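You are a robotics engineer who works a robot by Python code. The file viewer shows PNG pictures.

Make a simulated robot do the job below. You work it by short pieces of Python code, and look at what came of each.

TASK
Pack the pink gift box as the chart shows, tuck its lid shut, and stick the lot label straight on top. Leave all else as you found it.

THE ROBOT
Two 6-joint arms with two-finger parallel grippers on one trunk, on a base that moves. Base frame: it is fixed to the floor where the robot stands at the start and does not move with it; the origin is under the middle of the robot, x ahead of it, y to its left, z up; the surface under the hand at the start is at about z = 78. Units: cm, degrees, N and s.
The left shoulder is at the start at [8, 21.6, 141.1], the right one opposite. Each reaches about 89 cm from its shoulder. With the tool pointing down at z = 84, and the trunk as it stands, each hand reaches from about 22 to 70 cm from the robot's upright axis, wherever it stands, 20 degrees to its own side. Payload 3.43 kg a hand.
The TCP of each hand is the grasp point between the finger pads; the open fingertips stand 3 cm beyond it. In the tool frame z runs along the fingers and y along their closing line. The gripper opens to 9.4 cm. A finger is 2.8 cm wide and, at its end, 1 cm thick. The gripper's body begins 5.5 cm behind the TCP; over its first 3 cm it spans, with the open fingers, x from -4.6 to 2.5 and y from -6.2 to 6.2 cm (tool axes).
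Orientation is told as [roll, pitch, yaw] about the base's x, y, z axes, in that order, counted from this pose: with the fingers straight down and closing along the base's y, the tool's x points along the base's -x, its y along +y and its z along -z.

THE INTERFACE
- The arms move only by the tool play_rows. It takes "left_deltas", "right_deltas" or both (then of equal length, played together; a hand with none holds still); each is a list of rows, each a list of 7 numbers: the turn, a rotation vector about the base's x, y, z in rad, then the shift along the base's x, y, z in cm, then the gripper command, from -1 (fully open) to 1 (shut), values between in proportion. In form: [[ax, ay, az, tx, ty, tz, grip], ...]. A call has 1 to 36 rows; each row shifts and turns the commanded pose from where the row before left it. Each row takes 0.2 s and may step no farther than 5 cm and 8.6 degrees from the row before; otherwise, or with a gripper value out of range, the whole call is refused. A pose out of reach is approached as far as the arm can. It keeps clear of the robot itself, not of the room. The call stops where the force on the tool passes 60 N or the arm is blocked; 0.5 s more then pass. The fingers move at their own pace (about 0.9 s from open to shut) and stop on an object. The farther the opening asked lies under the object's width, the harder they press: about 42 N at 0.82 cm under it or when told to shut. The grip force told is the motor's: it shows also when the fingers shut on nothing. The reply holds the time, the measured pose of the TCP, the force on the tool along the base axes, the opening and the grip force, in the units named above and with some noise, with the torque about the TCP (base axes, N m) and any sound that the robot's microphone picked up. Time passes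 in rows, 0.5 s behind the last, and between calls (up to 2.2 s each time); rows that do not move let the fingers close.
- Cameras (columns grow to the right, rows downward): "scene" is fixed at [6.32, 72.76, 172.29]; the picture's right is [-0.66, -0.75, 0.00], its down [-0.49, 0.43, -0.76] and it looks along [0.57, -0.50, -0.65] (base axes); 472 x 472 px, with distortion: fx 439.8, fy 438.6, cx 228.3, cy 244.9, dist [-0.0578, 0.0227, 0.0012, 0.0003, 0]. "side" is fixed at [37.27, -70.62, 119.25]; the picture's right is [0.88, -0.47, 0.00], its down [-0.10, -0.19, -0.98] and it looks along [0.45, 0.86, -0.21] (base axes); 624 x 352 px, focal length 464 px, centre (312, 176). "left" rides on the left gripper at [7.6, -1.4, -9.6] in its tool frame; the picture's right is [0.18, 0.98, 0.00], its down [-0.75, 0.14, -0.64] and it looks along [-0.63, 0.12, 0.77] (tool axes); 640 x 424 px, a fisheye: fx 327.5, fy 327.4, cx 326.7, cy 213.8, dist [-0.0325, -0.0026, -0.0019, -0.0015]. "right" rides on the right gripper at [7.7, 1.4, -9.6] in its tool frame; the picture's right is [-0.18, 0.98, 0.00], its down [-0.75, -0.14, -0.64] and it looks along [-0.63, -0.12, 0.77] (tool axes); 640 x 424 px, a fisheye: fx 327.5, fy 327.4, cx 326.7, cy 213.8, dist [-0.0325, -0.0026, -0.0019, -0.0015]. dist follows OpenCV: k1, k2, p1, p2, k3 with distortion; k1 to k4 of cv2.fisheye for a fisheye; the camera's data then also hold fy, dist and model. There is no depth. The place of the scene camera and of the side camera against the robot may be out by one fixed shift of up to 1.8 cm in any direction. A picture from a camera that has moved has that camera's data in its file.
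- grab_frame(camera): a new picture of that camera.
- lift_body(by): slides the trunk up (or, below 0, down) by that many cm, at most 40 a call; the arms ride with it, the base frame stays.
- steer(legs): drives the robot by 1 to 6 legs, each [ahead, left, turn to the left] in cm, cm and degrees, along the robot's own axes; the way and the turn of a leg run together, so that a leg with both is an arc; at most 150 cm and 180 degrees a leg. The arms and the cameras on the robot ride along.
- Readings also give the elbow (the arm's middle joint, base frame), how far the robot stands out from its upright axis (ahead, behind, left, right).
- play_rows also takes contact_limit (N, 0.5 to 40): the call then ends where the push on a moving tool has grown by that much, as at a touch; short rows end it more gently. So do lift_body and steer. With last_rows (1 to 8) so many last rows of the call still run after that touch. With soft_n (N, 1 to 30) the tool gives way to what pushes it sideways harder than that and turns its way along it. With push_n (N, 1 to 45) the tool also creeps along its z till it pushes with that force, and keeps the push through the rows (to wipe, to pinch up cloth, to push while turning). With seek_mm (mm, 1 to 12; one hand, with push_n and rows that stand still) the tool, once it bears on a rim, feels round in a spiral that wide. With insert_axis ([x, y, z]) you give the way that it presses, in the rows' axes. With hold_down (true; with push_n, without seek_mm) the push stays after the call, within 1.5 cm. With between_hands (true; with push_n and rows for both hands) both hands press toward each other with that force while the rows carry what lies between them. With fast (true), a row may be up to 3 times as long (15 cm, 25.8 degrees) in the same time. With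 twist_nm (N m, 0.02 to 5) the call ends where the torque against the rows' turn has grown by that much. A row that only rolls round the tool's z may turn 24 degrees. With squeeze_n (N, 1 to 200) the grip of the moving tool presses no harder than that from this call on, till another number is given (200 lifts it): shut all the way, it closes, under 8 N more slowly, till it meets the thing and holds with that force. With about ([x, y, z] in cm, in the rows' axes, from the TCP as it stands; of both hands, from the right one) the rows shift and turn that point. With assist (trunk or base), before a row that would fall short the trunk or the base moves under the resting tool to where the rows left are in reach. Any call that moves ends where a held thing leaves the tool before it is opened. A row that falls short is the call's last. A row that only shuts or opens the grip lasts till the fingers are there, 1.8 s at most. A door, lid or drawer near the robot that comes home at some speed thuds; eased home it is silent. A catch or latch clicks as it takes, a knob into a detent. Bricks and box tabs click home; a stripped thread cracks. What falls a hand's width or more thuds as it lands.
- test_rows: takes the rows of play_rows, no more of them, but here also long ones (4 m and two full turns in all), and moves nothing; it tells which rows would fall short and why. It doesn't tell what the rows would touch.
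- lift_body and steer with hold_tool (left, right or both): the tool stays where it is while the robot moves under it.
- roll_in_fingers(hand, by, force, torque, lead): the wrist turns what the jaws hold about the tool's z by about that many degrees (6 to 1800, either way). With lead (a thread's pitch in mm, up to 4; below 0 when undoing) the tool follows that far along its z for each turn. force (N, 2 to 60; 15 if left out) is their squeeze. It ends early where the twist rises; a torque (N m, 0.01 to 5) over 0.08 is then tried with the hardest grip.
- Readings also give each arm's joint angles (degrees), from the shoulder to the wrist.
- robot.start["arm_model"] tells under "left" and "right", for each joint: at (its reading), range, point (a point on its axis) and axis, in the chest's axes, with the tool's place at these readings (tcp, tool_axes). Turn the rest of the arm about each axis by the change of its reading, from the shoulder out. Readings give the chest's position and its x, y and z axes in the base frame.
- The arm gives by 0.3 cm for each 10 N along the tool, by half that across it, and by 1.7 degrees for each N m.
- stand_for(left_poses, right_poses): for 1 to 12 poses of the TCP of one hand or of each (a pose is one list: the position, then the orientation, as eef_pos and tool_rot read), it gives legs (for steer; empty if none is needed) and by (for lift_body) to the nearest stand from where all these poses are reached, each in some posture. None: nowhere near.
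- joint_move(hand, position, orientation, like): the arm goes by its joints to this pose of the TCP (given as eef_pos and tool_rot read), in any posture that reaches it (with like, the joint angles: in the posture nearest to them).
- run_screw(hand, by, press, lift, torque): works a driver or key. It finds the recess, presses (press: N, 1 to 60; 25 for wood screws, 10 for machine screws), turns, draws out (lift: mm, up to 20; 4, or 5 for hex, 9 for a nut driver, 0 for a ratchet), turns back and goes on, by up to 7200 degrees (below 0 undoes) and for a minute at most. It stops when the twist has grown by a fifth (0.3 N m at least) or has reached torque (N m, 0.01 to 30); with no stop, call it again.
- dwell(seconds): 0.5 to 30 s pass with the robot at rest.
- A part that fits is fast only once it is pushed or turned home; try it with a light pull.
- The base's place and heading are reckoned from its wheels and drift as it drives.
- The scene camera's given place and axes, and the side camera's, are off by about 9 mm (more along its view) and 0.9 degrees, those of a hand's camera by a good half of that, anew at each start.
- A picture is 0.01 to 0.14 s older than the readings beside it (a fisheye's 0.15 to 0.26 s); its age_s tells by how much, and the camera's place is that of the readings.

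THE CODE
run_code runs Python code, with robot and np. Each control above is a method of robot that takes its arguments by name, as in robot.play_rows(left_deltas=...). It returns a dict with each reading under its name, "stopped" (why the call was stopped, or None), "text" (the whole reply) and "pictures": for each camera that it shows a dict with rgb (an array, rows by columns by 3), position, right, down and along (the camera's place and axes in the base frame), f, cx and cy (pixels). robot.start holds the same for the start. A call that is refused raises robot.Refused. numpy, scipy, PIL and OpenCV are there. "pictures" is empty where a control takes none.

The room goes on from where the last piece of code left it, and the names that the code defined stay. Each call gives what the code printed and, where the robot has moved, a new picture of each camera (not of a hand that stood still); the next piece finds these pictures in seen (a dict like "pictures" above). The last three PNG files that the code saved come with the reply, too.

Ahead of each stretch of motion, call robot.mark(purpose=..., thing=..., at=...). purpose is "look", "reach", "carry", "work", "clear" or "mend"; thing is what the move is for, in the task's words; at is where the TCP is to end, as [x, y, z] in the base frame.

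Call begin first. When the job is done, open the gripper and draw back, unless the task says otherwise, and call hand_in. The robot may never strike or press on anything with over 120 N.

Request:
begin()

```text
The code runs in /workdir/runs/start0.
t: 0.0
left_eef_pos: [27.0, 69.23, 96.58]
left_tool_rot: [0.0, 0.0, 0.2]
left_wrist_force: [0.2, 0.1, 0.2]
left_ft_torque: [0.01, 0.01, -0.02]
left_width: 9.41
left_grip_force: 0.0
left_joint angles: [68.3, 27.6, 0.0, 80.5, 0.0, -108.1, -68.3]
left_elbow: [15.6, 40.22, 110.9]
right_eef_pos: [54.1, 1.9, 96.54]
right_tool_rot: [0.0, 0.1, 0.0]
right_wrist_force: [-0.1, 0.5, 0.7]
right_ft_torque: [-0.01, 0.03, 0.04]
right_width: 9.39
right_grip_force: 0.1
right_joint angles: [-26.9, 28.2, 0.0, 79.5, 0.0, -107.7, 26.9]
right_elbow: [26.2, -12.43, 110.9]
trunk travel left (down, up): [-74.3, 9.7]
robot x, y, heading: [0.13, 0.01, -0.0]
stands out: [59.3, 33.2, 75.5, 30.9]
chest position: [0.13, 0.03, 141.14]
chest axes: [[1.0, 0.0, -0.0002], [0.0, 1.0, -0.0002], [0.0002, 0.0002, 1.0]]
at 0 s; pictures: scene, right, left, side
```

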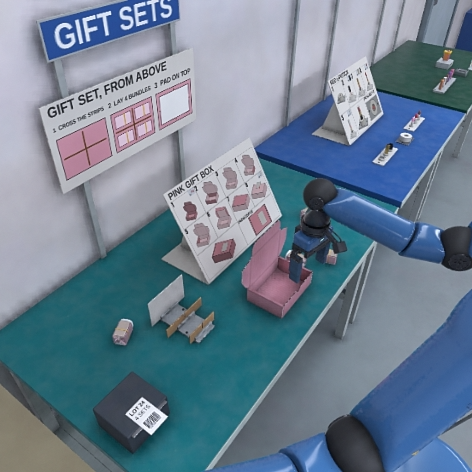

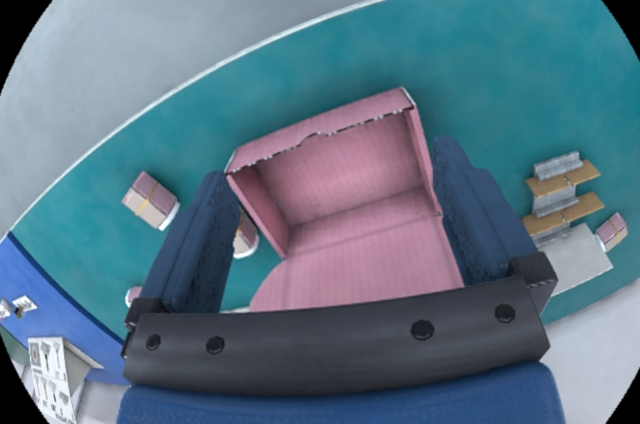

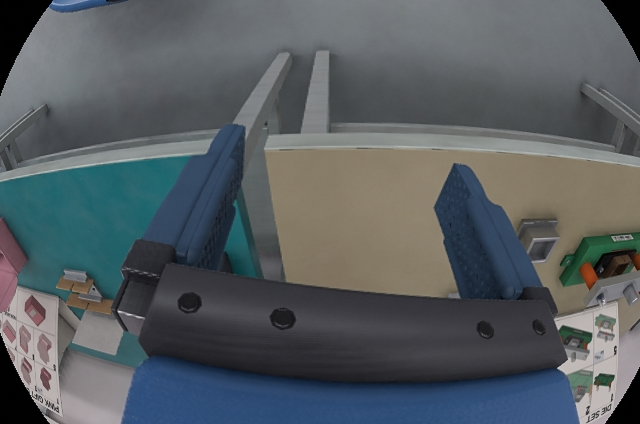

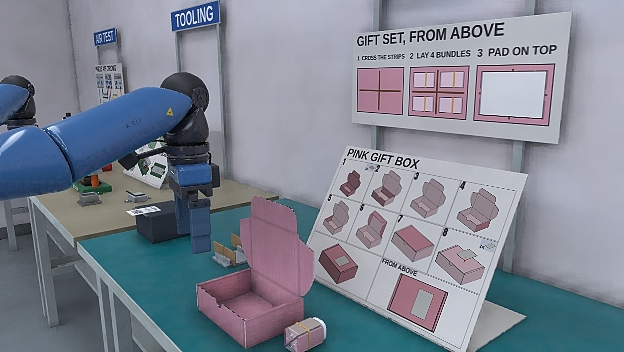

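```python
from PIL import Image
import cv2, os
print(robot.start.keys())
P=robot.start['pictures']
for k,v in P.items():
    print(k,{a:(b if a!='rgb' else b.shape) for a,b in v.items()})
def crop(p,box,s,name):
    im=Image.fromarray(p['rgb'] if isinstance(p,dict) else p).crop(box)
    im=im.resize((int(im.width*s),int(im.height*s)),Image.BICUBIC); im.save(name)
crop(P['side'],(300,135,540,352),5,'a.png')
crop(P['side'],(345,5,580,150),5,'b.png')
crop(P['scene'],(80,130,360,460),4,'c.png')
print(robot.start['arm_model'])
```

```text
dict_keys(['stopped', 'text', 't', 'left_eef_pos', 'left_tool_rot', 'left_wrist_force', 'left_ft_torque', 'left_width', 'left_grip_force', 'left_joint angles', 'left_elbow', 'right_eef_pos', 'right_tool_rot', 'right_wrist_force', 'right_ft_torque', 'right_width', 'right_grip_force', 'right_joint angles', 'right_elbow', 'trunk travel left (down, up)', 'robot x, y, heading', 'stands out', 'chest position', 'chest axes', 'pictures', 'arm_model'])
scene {'position': array([  6.32,  72.76, 172.29]), 'right': array([-0.6633, -0.7483,  0.    ]), 'down': array([-0.4894,  0.4338, -0.7565]), 'along': array([ 0.5662, -0.5018, -0.6539]), 'f': 439.8, 'cx': 228.3, 'cy': 244.9, 'fy': 438.6, 'dist': array([-0.0578,  0.0227,  0.0012,  0.0003,  0.    ]), 'model': 'radial', 'age_s': 0.096, 'rgb': (472, 472, 3)}
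right {'position': array([ 46.49,   3.26, 106.08]), 'right': array([1.838e-01, 9.830e-01, 7.000e-04]), 'down': array([ 0.7535, -0.1413,  0.6421]), 'along': array([ 0.6312, -0.1176, -0.7667]), 'f': 327.5, 'cx': 326.7, 'cy': 213.8, 'fy': 327.4, 'dist': array([-0.0325, -0.0026, -0.0019, -0.0015]), 'model': 'fisheye', 'age_s': 0.24, 'rgb': (424, 640, 3)}
left {'position': array([ 19.38,  67.75, 106.14]), 'right': array([-1.852e-01,  9.827e-01, -6.000e-04]), 'down': array([0.7534, 0.1424, 0.642 ]), 'along': array([ 0.6309,  0.1184, -0.7668]), 'f': 327.5, 'cx': 326.7, 'cy': 213.8, 'fy': 327.4, 'dist': array([-0.0325, -0.0026, -0.0019, -0.0015]), 'model': 'fisheye', 'age_s': 0.234, 'rgb': (424, 640, 3)}
side {'position': array([ 37.27, -70.62, 119.25]), 'right': array([ 0.8849, -0.4657,  0.    ]), 'down': array([-0.0999, -0.1898, -0.9767]), 'along': array([ 0.4549,  0.8643, -0.2145]), 'f': 463.7, 'cx': 312.0, 'cy': 176.0, 'age_s': 0.058, 'rgb': (352, 624, 3)}
{'left': {'at': [68.28, 27.56, 0.0, 80.5, 0.0, -108.06, -68.28], 'range': [[-107.0, 107.0], [-66.0, 124.0], [0.0, 0.0], [2.0, 147.0], [-164.0, 164.0], [-115.0, 115.0], [-172.0, 172.0]], 'point': [[7.97, 21.54, 10.21], [7.97, 21.54, 0.03], [9.84, 26.21, -9.61], [15.4, 40.17, -30.39], [19.4, 50.21, -30.76], [26.99, 69.28, -24.06], [26.99, 69.29, -31.06]], 'axis': [[-0.0002, -0.0002, 1.0], [0.929, -0.37, 0.0001], [0.0, 0.0, 0.0], [0.929, -0.37, 0.0001], [-0.3517, -0.8832, -0.3102], [0.929, -0.37, 0.0001], [-0.0001, -0.0002, 1.0]], 'slides': [False, False, False, False, False, False, False], 'tcp': [26.99, 69.29, -44.56], 'tool_axes': [[-1.0, -0.0001, -0.0001], [-0.0001, 1.0, 0.0002], [0.0001, 0.0002, -1.0]]}, 'right': {'at': [-26.88, 28.16, 0.0, 79.5, 0.0, -107.66, 26.88], 'range': [[-107.0, 107.0], [-66.0, 124.0], [0.0, 0.0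], [2.0, 147.0], [-164.0, 164.0], [-115.0, 115.0], [-172.0, 172.0]], 'point': [[7.97, -21.59, 10.21], [7.97, -21.59, 0.02], [12.55, -19.26, -9.57], [26.15, -12.37, -30.18], [35.78, -7.48, -30.62], [54.13, 1.82, -24.07], [54.14, 1.82, -31.07]], 'axis': [[0.0002, 0.0002, -1.0], [0.4522, -0.8919, -0.0001], [0.0, 0.0, 0.0], [0.4522, -0.8919, -0.0001], [0.8498, 0.4308, 0.3036], [0.4522, -0.8919, 0.0], [0.0002, 0.0001, -1.0]], 'slides': [False, False, False, False, False, False, False], 'tcp': [54.14, 1.82, -44.57], 'tool_axes': [[-1.0, 0.0, -0.0002], [0.0, 1.0, 0.0001], [0.0002, 0.0001, -1.0]]}}
at 0 s; pictures: a.png, b.png, c.png
```

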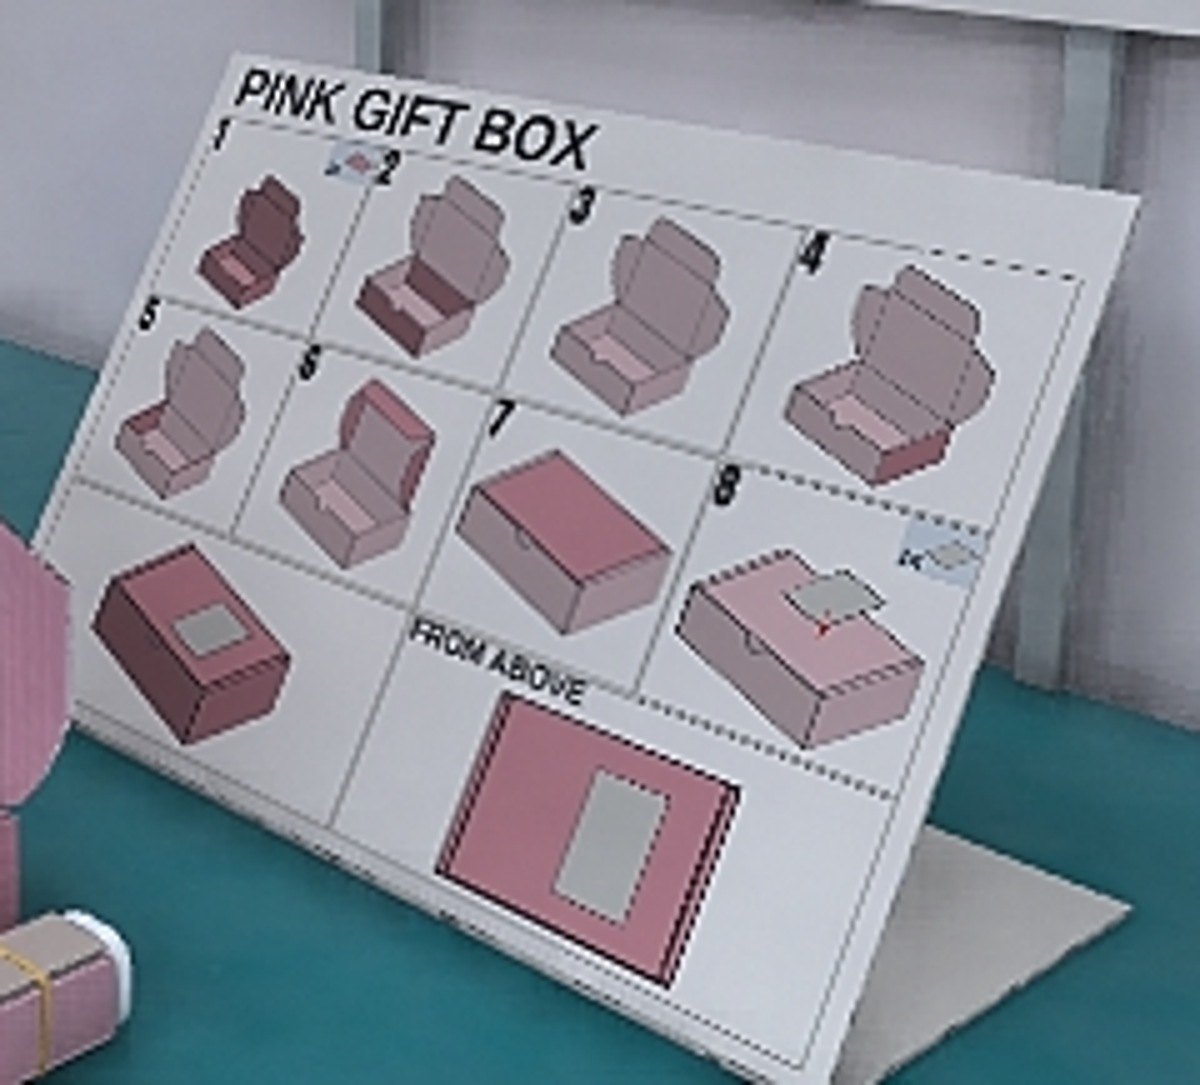

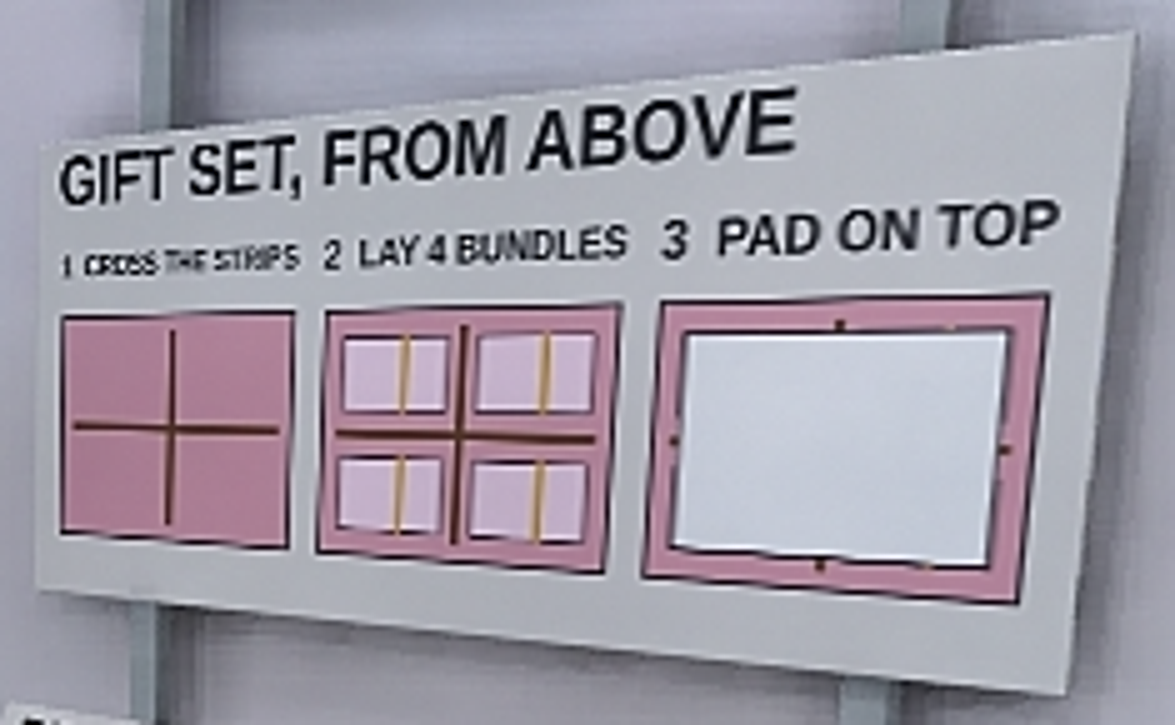

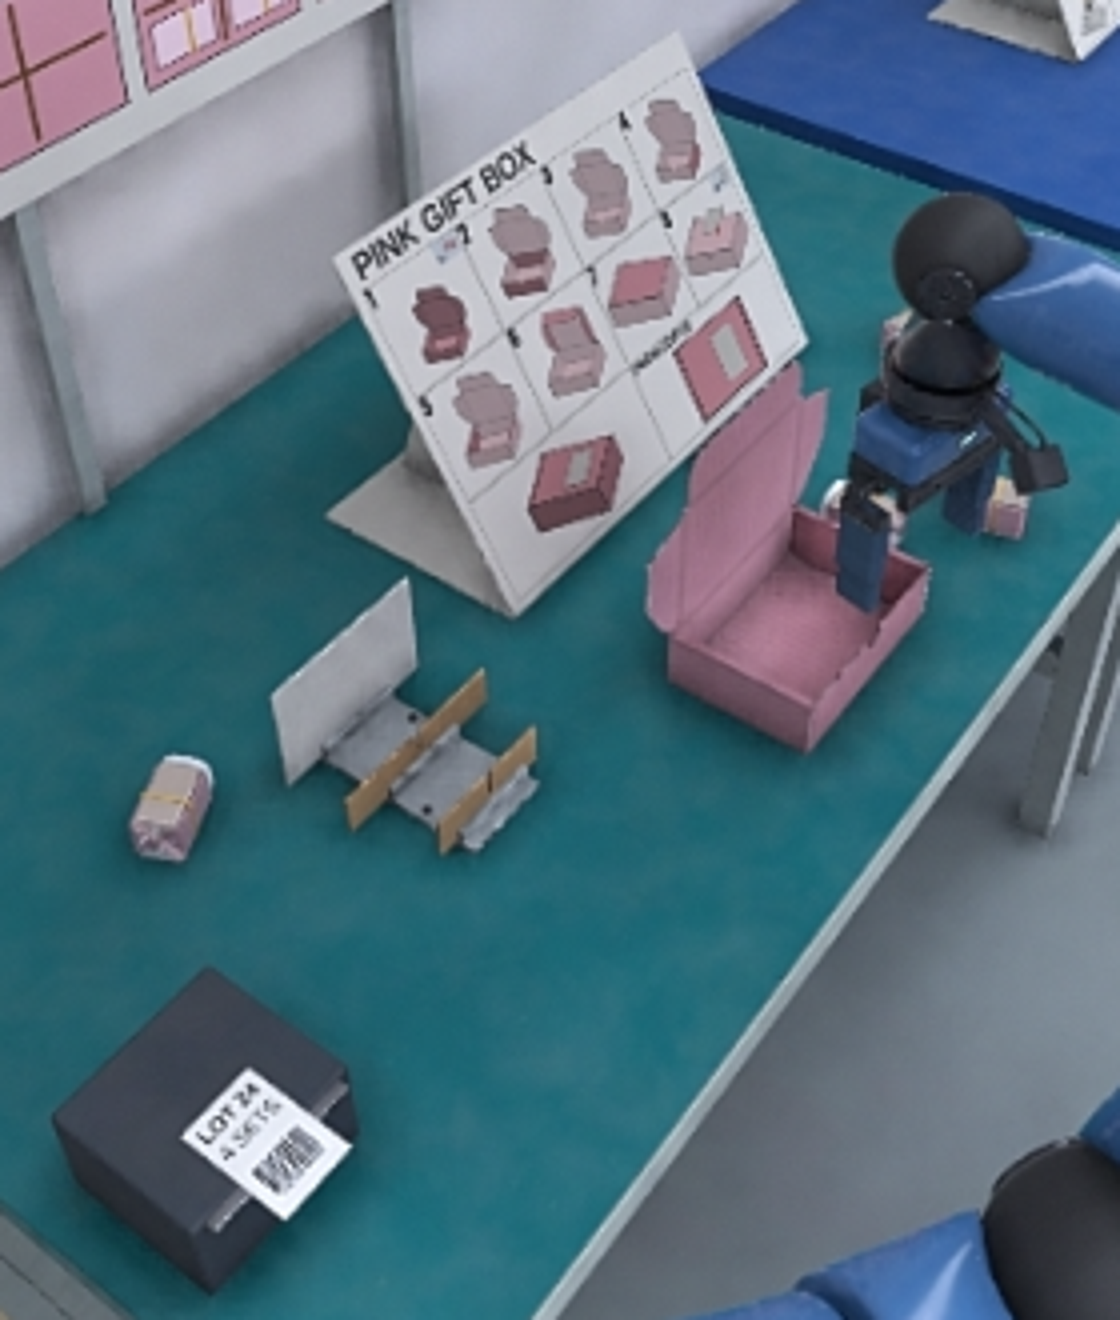

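```python
from scipy.spatial.transform import Rotation as Rot
from scipy.optimize import least_squares
np.set_printoptions(precision=2,suppress=True,linewidth=160)
def K(c): return np.array([[c['f'],0,c['cx']],[0,c.get('fy',c['f']),c['cy']],[0,0,1.]])
def Rc(c):
    R=np.array([c['right'],c['down'],c['along']],float)
    u,s,vt=np.linalg.svd(R); return u@vt
def ray(c,uv):
    uv=np.array(uv,float).reshape(-1,1,2)
    if c.get('model')=='fisheye': n=cv2.fisheye.undistortPoints(uv,K(c),np.array(c['dist'],float))
    elif c.get('model')=='radial': n=cv2.undistortPoints(uv,K(c),np.array(c['dist'],float))
    else: n=cv2.undistortPoints(uv,K(c),None)
    n=n.reshape(-1,2); d=np.c_[n,np.ones(len(n))]@Rc(c)
    d/=np.linalg.norm(d,axis=1)[:,None]
    return d if len(d)>1 else d[0]
def proj(c,X):
    X=np.array(X,float).reshape(-1,3); p=(X-c['position'])@Rc(c).T
    if c.get('model')=='fisheye':
        r=np.hypot(p[:,0],p[:,1])+1e-12; th=np.arctan2(r,p[:,2]); k=c['dist']
        td=th*(1+k[0]*th**2+k[1]*th**4+k[2]*th**6+k[3]*th**8)
        uv=np.c_[c['f']*td*p[:,0]/r+c['cx'],c['fy']*td*p[:,1]/r+c['cy']]
    else:
        x=p[:,0]/p[:,2]; y=p[:,1]/p[:,2]
        if c.get('model')=='radial':
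            k1,k2,p1,p2,k3=c['dist']; r2=x*x+y*y; g=1+k1*r2+k2*r2**2+k3*r2**3
            x,y=x*g+2*p1*x*y+p2*(r2+2*x*x), y*g+p1*(r2+2*y*y)+2*p2*x*y
        uv=np.c_[c['f']*x+c['cx'],c.get('fy',c['f'])*y+c['cy']]
    return uv if len(uv)>1 else uv[0]
def onz(c,uv,z):
    d=np.atleast_2d(ray(c,uv)); t=(z-c['position'][2])/d[:,2]; X=c['position']+d*t[:,None]
    return X if len(X)>1 else X[0]
def tri(*obs):
    A=np.zeros((3,3));b=np.zeros(3)
    for c,uv in obs:
        d=ray(c,uv);M=np.eye(3)-np.outer(d,d);A+=M;b+=M@c['position']
    X=np.linalg.solve(A,b)
    return X,[round(float(np.linalg.norm(np.cross(X-c['position'],ray(c,uv)))),2) for c,uv in obs]
def grab(cam,n=1):
    ims=[]
    for i in range(n):
        r=robot.grab_frame(camera=cam); c=r['pictures'][cam]; ims.append(c['rgb'].astype(np.float32))
    c=dict(c); c['rgb']=np.clip(np.mean(ims,0)+.5,0,255).astype(np.uint8); c['rd']={k:v for k,v in r.items() if k not in('pictures',)}
    return c
from PIL import ImageDraw
def gcrop(c,box,s,name,pts=None,step=20,gain=1,lines=None):
    a=np.clip(c['rgb'].astype(float)*gain,0,255).astype(np.uint8)
    im=Image.fromarray(a).crop(box); im=im.resize((int(im.width*s),int(im.height*s)),Image.BICUBIC); d=ImageDraw.Draw(im)
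    f=lambda u,v:((u-box[0]+.5)*s,(v-box[1]+.5)*s)
    if step:
      for u in range(-(-box[0]//step)*step,box[2],step):
        x=f(u,0)[0]; d.line([(x,0),(x,8)],fill=(255,255,0)); d.text((x+2,8),str(u),fill=(255,255,0))
      for v in range(-(-box[1]//step)*step,box[3],step):
        y=f(0,v)[1]; d.line([(0,y),(8,y)],fill=(255,255,0)); d.text((10,y-5),str(v),fill=(255,255,0))
      for u in range(-(-box[0]//step)*step,box[2],step):
        for v in range(-(-box[1]//step)*step,box[3],step):
            x,y=f(u,v); d.ellipse([x-1,y-1,x+1,y+1],fill=(255,255,0))
    if pts is not None:
        for u,v in np.atleast_2d(proj(c,pts)):
            x,y=f(u,v); d.ellipse([x-3,y-3,x+3,y+3],outline=(255,0,0))
    if lines is not None:
        for L in lines:
            L=np.array(L,float); Q=np.concatenate([np.linspace(L[i],L[i+1],12) for i in range(len(L)-1)])
            d.line([f(u,v) for u,v in proj(c,Q)],fill=(0,255,0),width=1)
    im.save(name)
S0={k:grab(k,6) for k in ['scene','side','right','left']}
print(S0['scene']['rd'].keys(), S0['scene']['rd'].get('t'))
gcrop(S0['side'],(180,185,340,352),7,'a.png',step=10)
gcrop(S0['scene'],(230,205,360,330),9,'b.png',step=10)
gcrop(S0['right'],(100,60,480,330),3.4,'c.png')
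```

```text
dict_keys(['stopped', 'text', 'taken']) None
at 0 s; pictures: a.png, b.png, c.png
```

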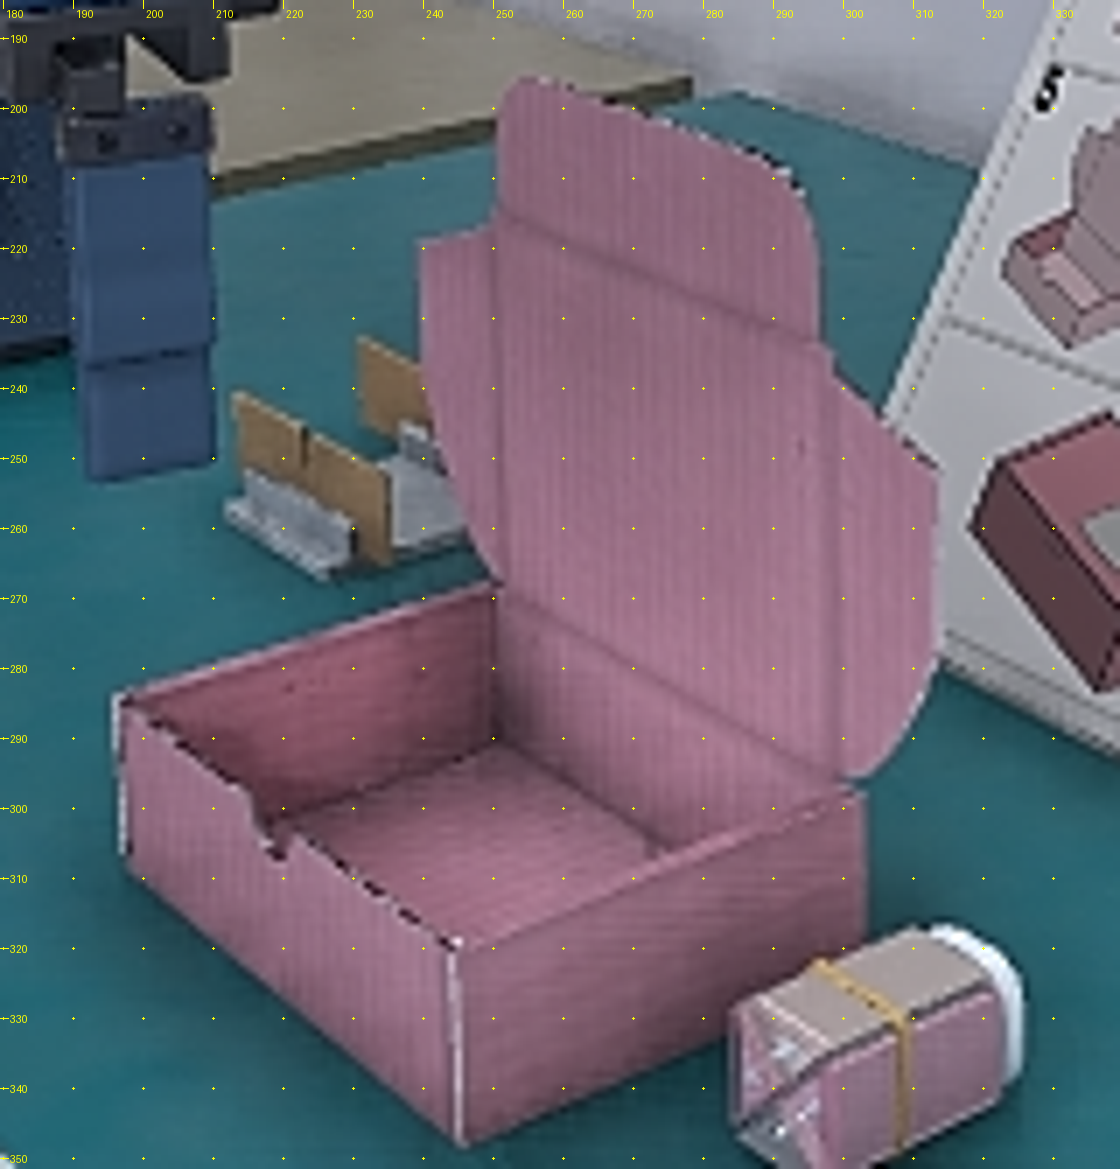

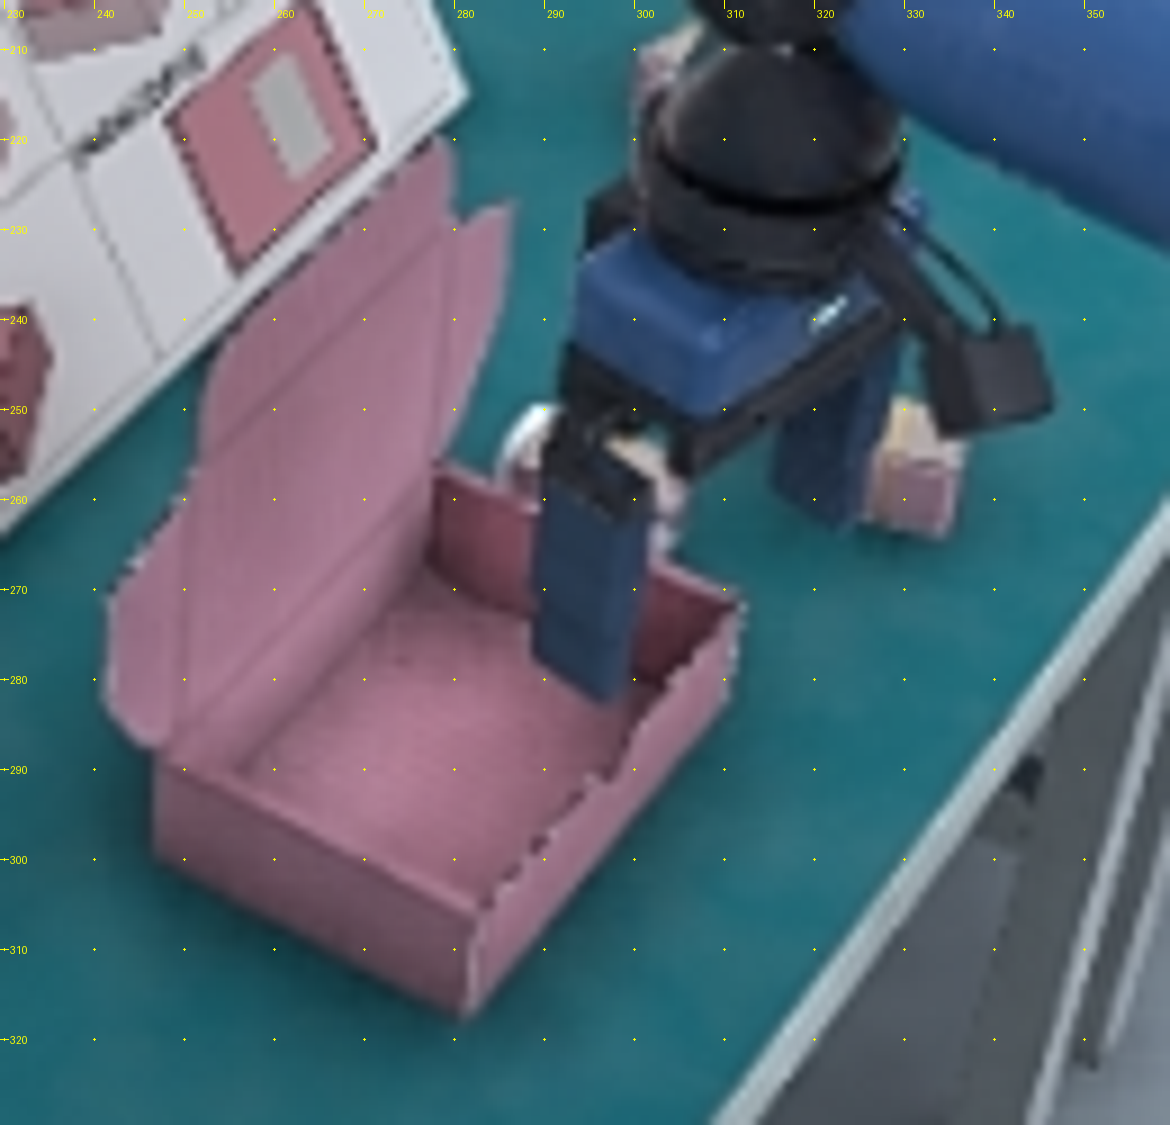

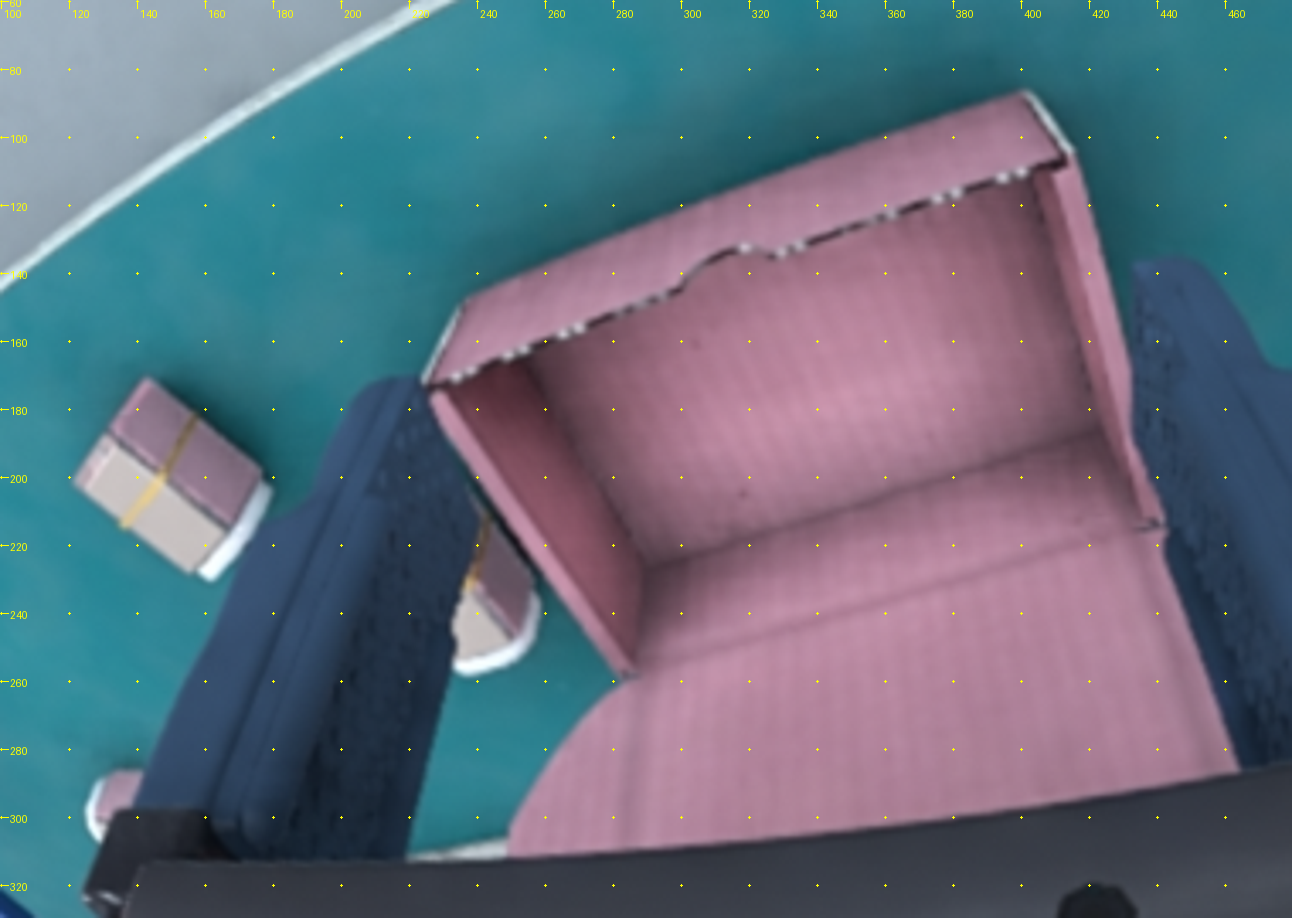

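```python
sc,sd,rt,lf=[S0[k] for k in ['scene','side','right','left']]
pts={'FLt':[(196.5,284),(282.5,305.5),(415,105)],'FLb':[(197,308),(281.3,317.5),(402,86.5)],
'FRt':[(245,319.5),(312,271),(224,172)],'FRb':[(245.5,348),(310.5,282),(237,147.5)],
'BLt':[(250.5,267.5),(246.8,288),(441,213.5)],'BRt':[(303,298),(278,255.5),(283,259)]}
for k,(a,b,c) in pts.items():
    print(k,tri((sd,a),(sc,b),(rt,c)),tri((sd,a),(rt,c)),tri((sc,b),(rt,c)), onz(rt,c,78 if k[2]=='b' else 83.5))
gcrop(sc,(105,265,225,355),10,'a.png',step=10)
gcrop(rt,(500,130,640,310),7,'b.png',step=10)
gcrop(sc,(85,360,185,460),10,'c.png',step=10)
```

```text
FLt (array([55.93,  8.81, 81.81]), [0.74, 0.23, 0.7]) (array([55.74,  8.44, 82.17]), [0.68, 0.68]) (array([56.59,  8.62, 81.26]), [0.25, 0.25]) [55.92  8.19 83.5 ]
FLb (array([55.83,  8.83, 76.97]), [0.78, 0.26, 0.81]) (array([55.65,  8.4 , 77.43]), [0.74, 0.74]) (array([56.58,  8.58, 76.15]), [0.28, 0.28]) [56.23  8.31 78.  ]
FRt (array([59.17, -7.76, 82.14]), [0.57, 0.62, 0.78]) (array([58.89, -8.22, 82.56]), [0.51, 0.51]) (array([ 61.61, -10.38,  78.4 ]), [0.14, 0.14]) [58.95 -7.88 83.5 ]
FRb (array([59.19, -7.85, 77.32]), [0.71, 0.49, 0.78]) (array([58.95, -8.21, 77.7 ]), [0.65, 0.65]) (array([60.98, -9.63, 74.55]), [0.14, 0.14]) [59.53 -8.22 78.  ]
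BLt (array([67.34, 11.28, 81.87]), [0.78, 0.47, 1.03]) (array([66.8 , 10.46, 82.63]), [0.75, 0.75]) (array([68.28, 11.08, 81.26]), [0.59, 0.59]) [67.03 10.38 83.5 ]
BRt (array([70.57, -5.33, 82.15]), [0.72, 0.71, 1.04]) (array([70.06, -5.91, 82.71]), [0.69, 0.69]) (array([72.37, -6.44, 80.64]), [0.66, 0.66]) [70.24 -5.76 83.5 ]
at 0 s; pictures: a.png, b.png, c.png
```

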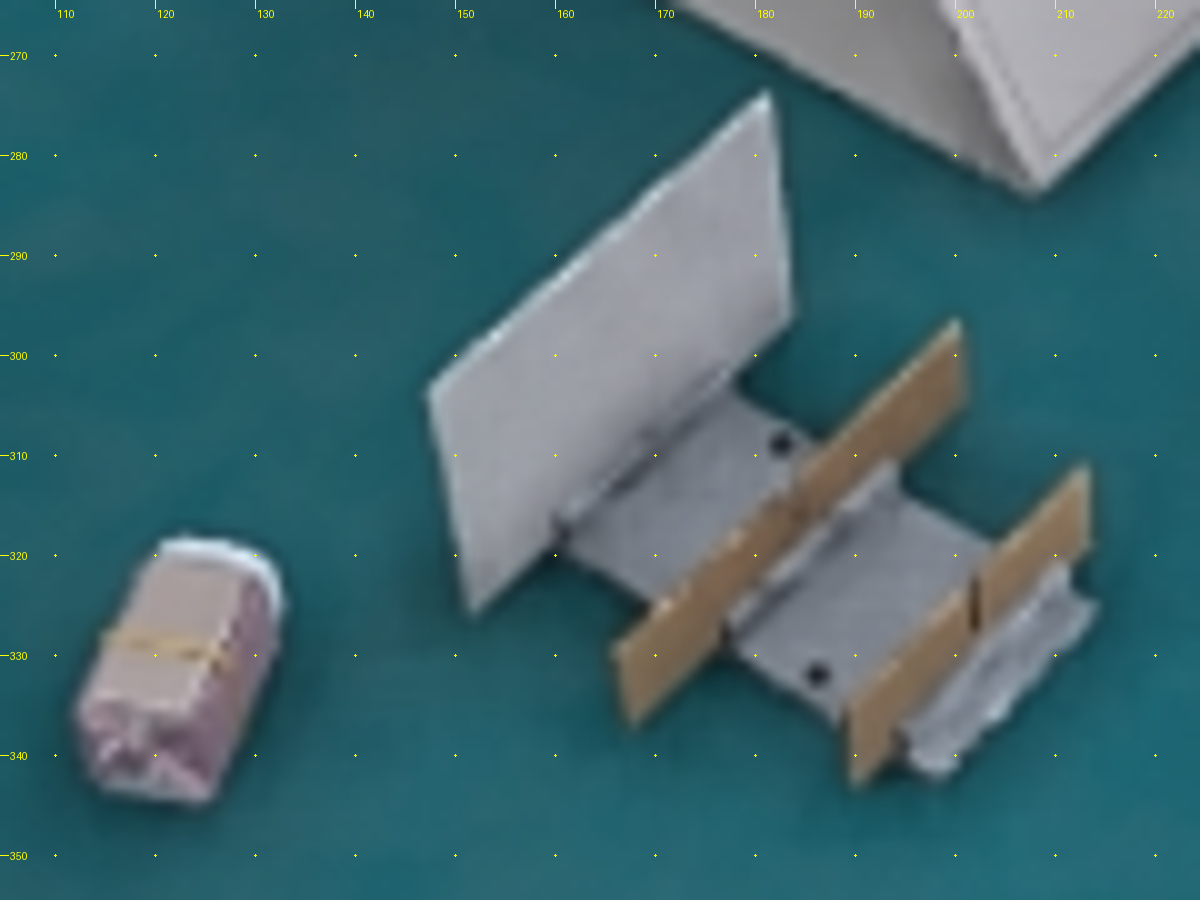

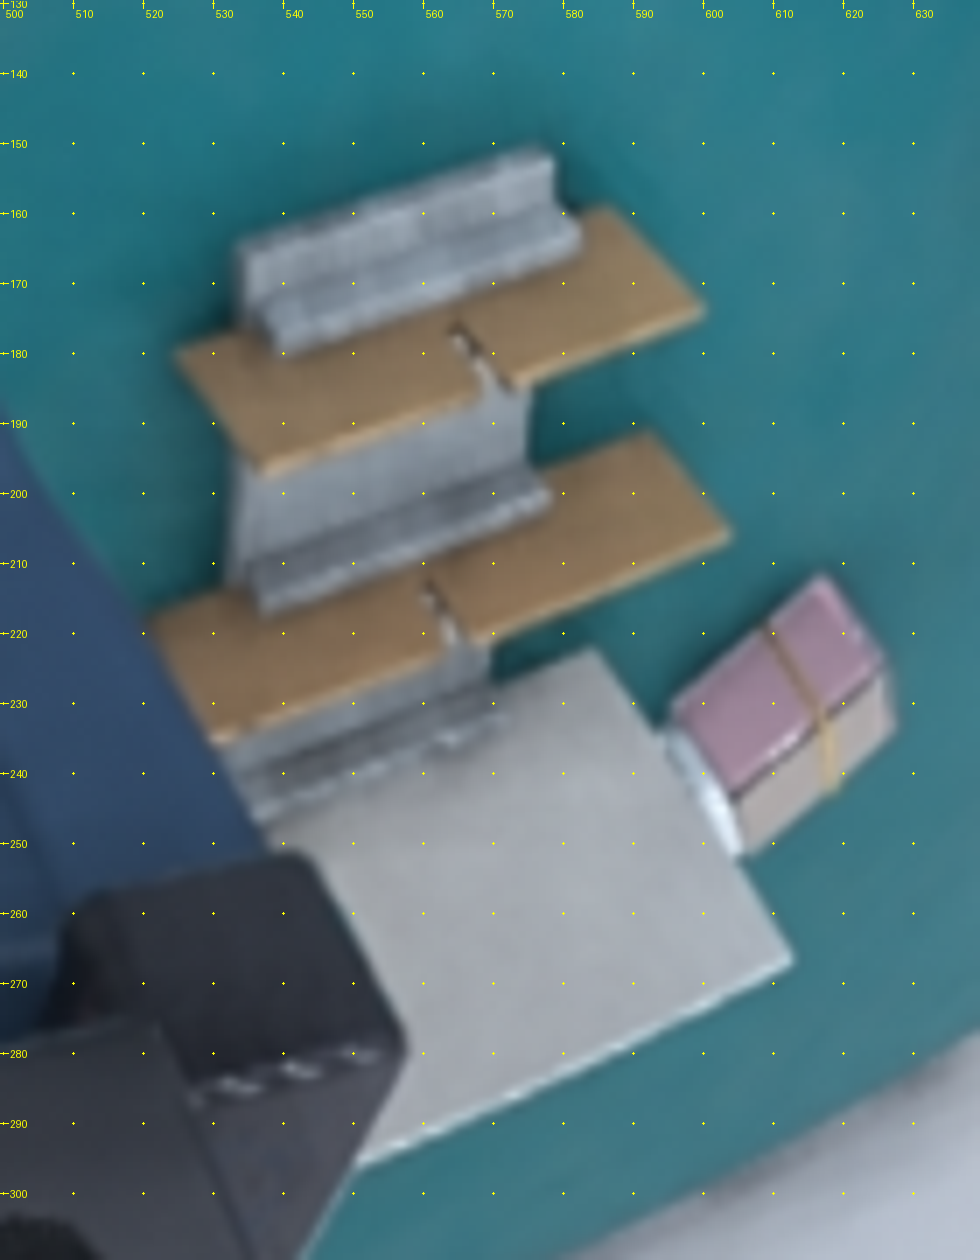

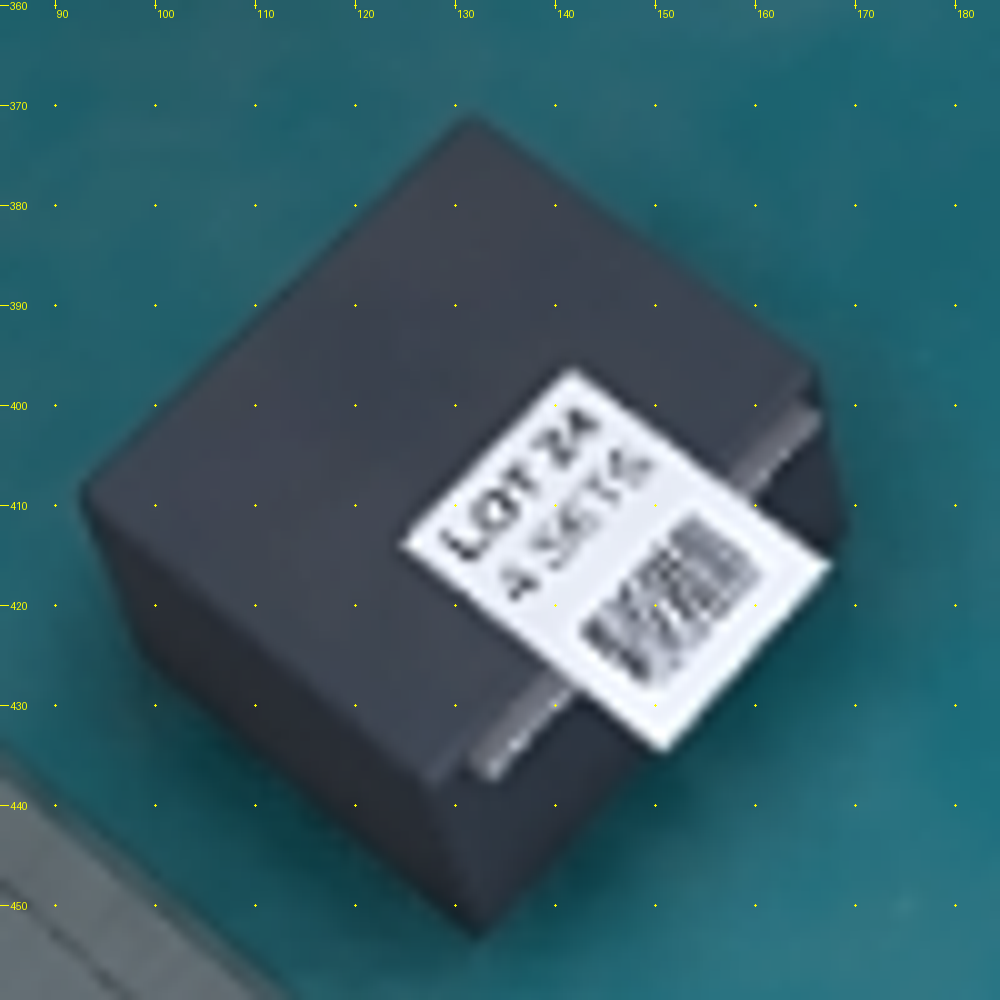

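```python
gcrop(lf,(0,200,160,380),7,'a.png',step=10)
gcrop(sd,(110,170,250,275),9,'b.png',step=10)
gcrop(sc,(0,180,400,472),3,'c.png',step=20)
print(onz(sc,[(213,460),(300,338),(376,240)],78))
print(onz(rt,[(100,143),(220,64),(380,0)],78))
```

```text
[[ 38.1   48.91  78.  ]
 [ 47.21  11.23  78.  ]
 [ 57.11 -38.22  78.  ]]
[[ 54.43 -24.6   78.  ]
 [ 50.87  -7.15  78.  ]
 [ 48.06   7.4   78.  ]]
at 0 s; pictures: a.png, b.png, c.png
```

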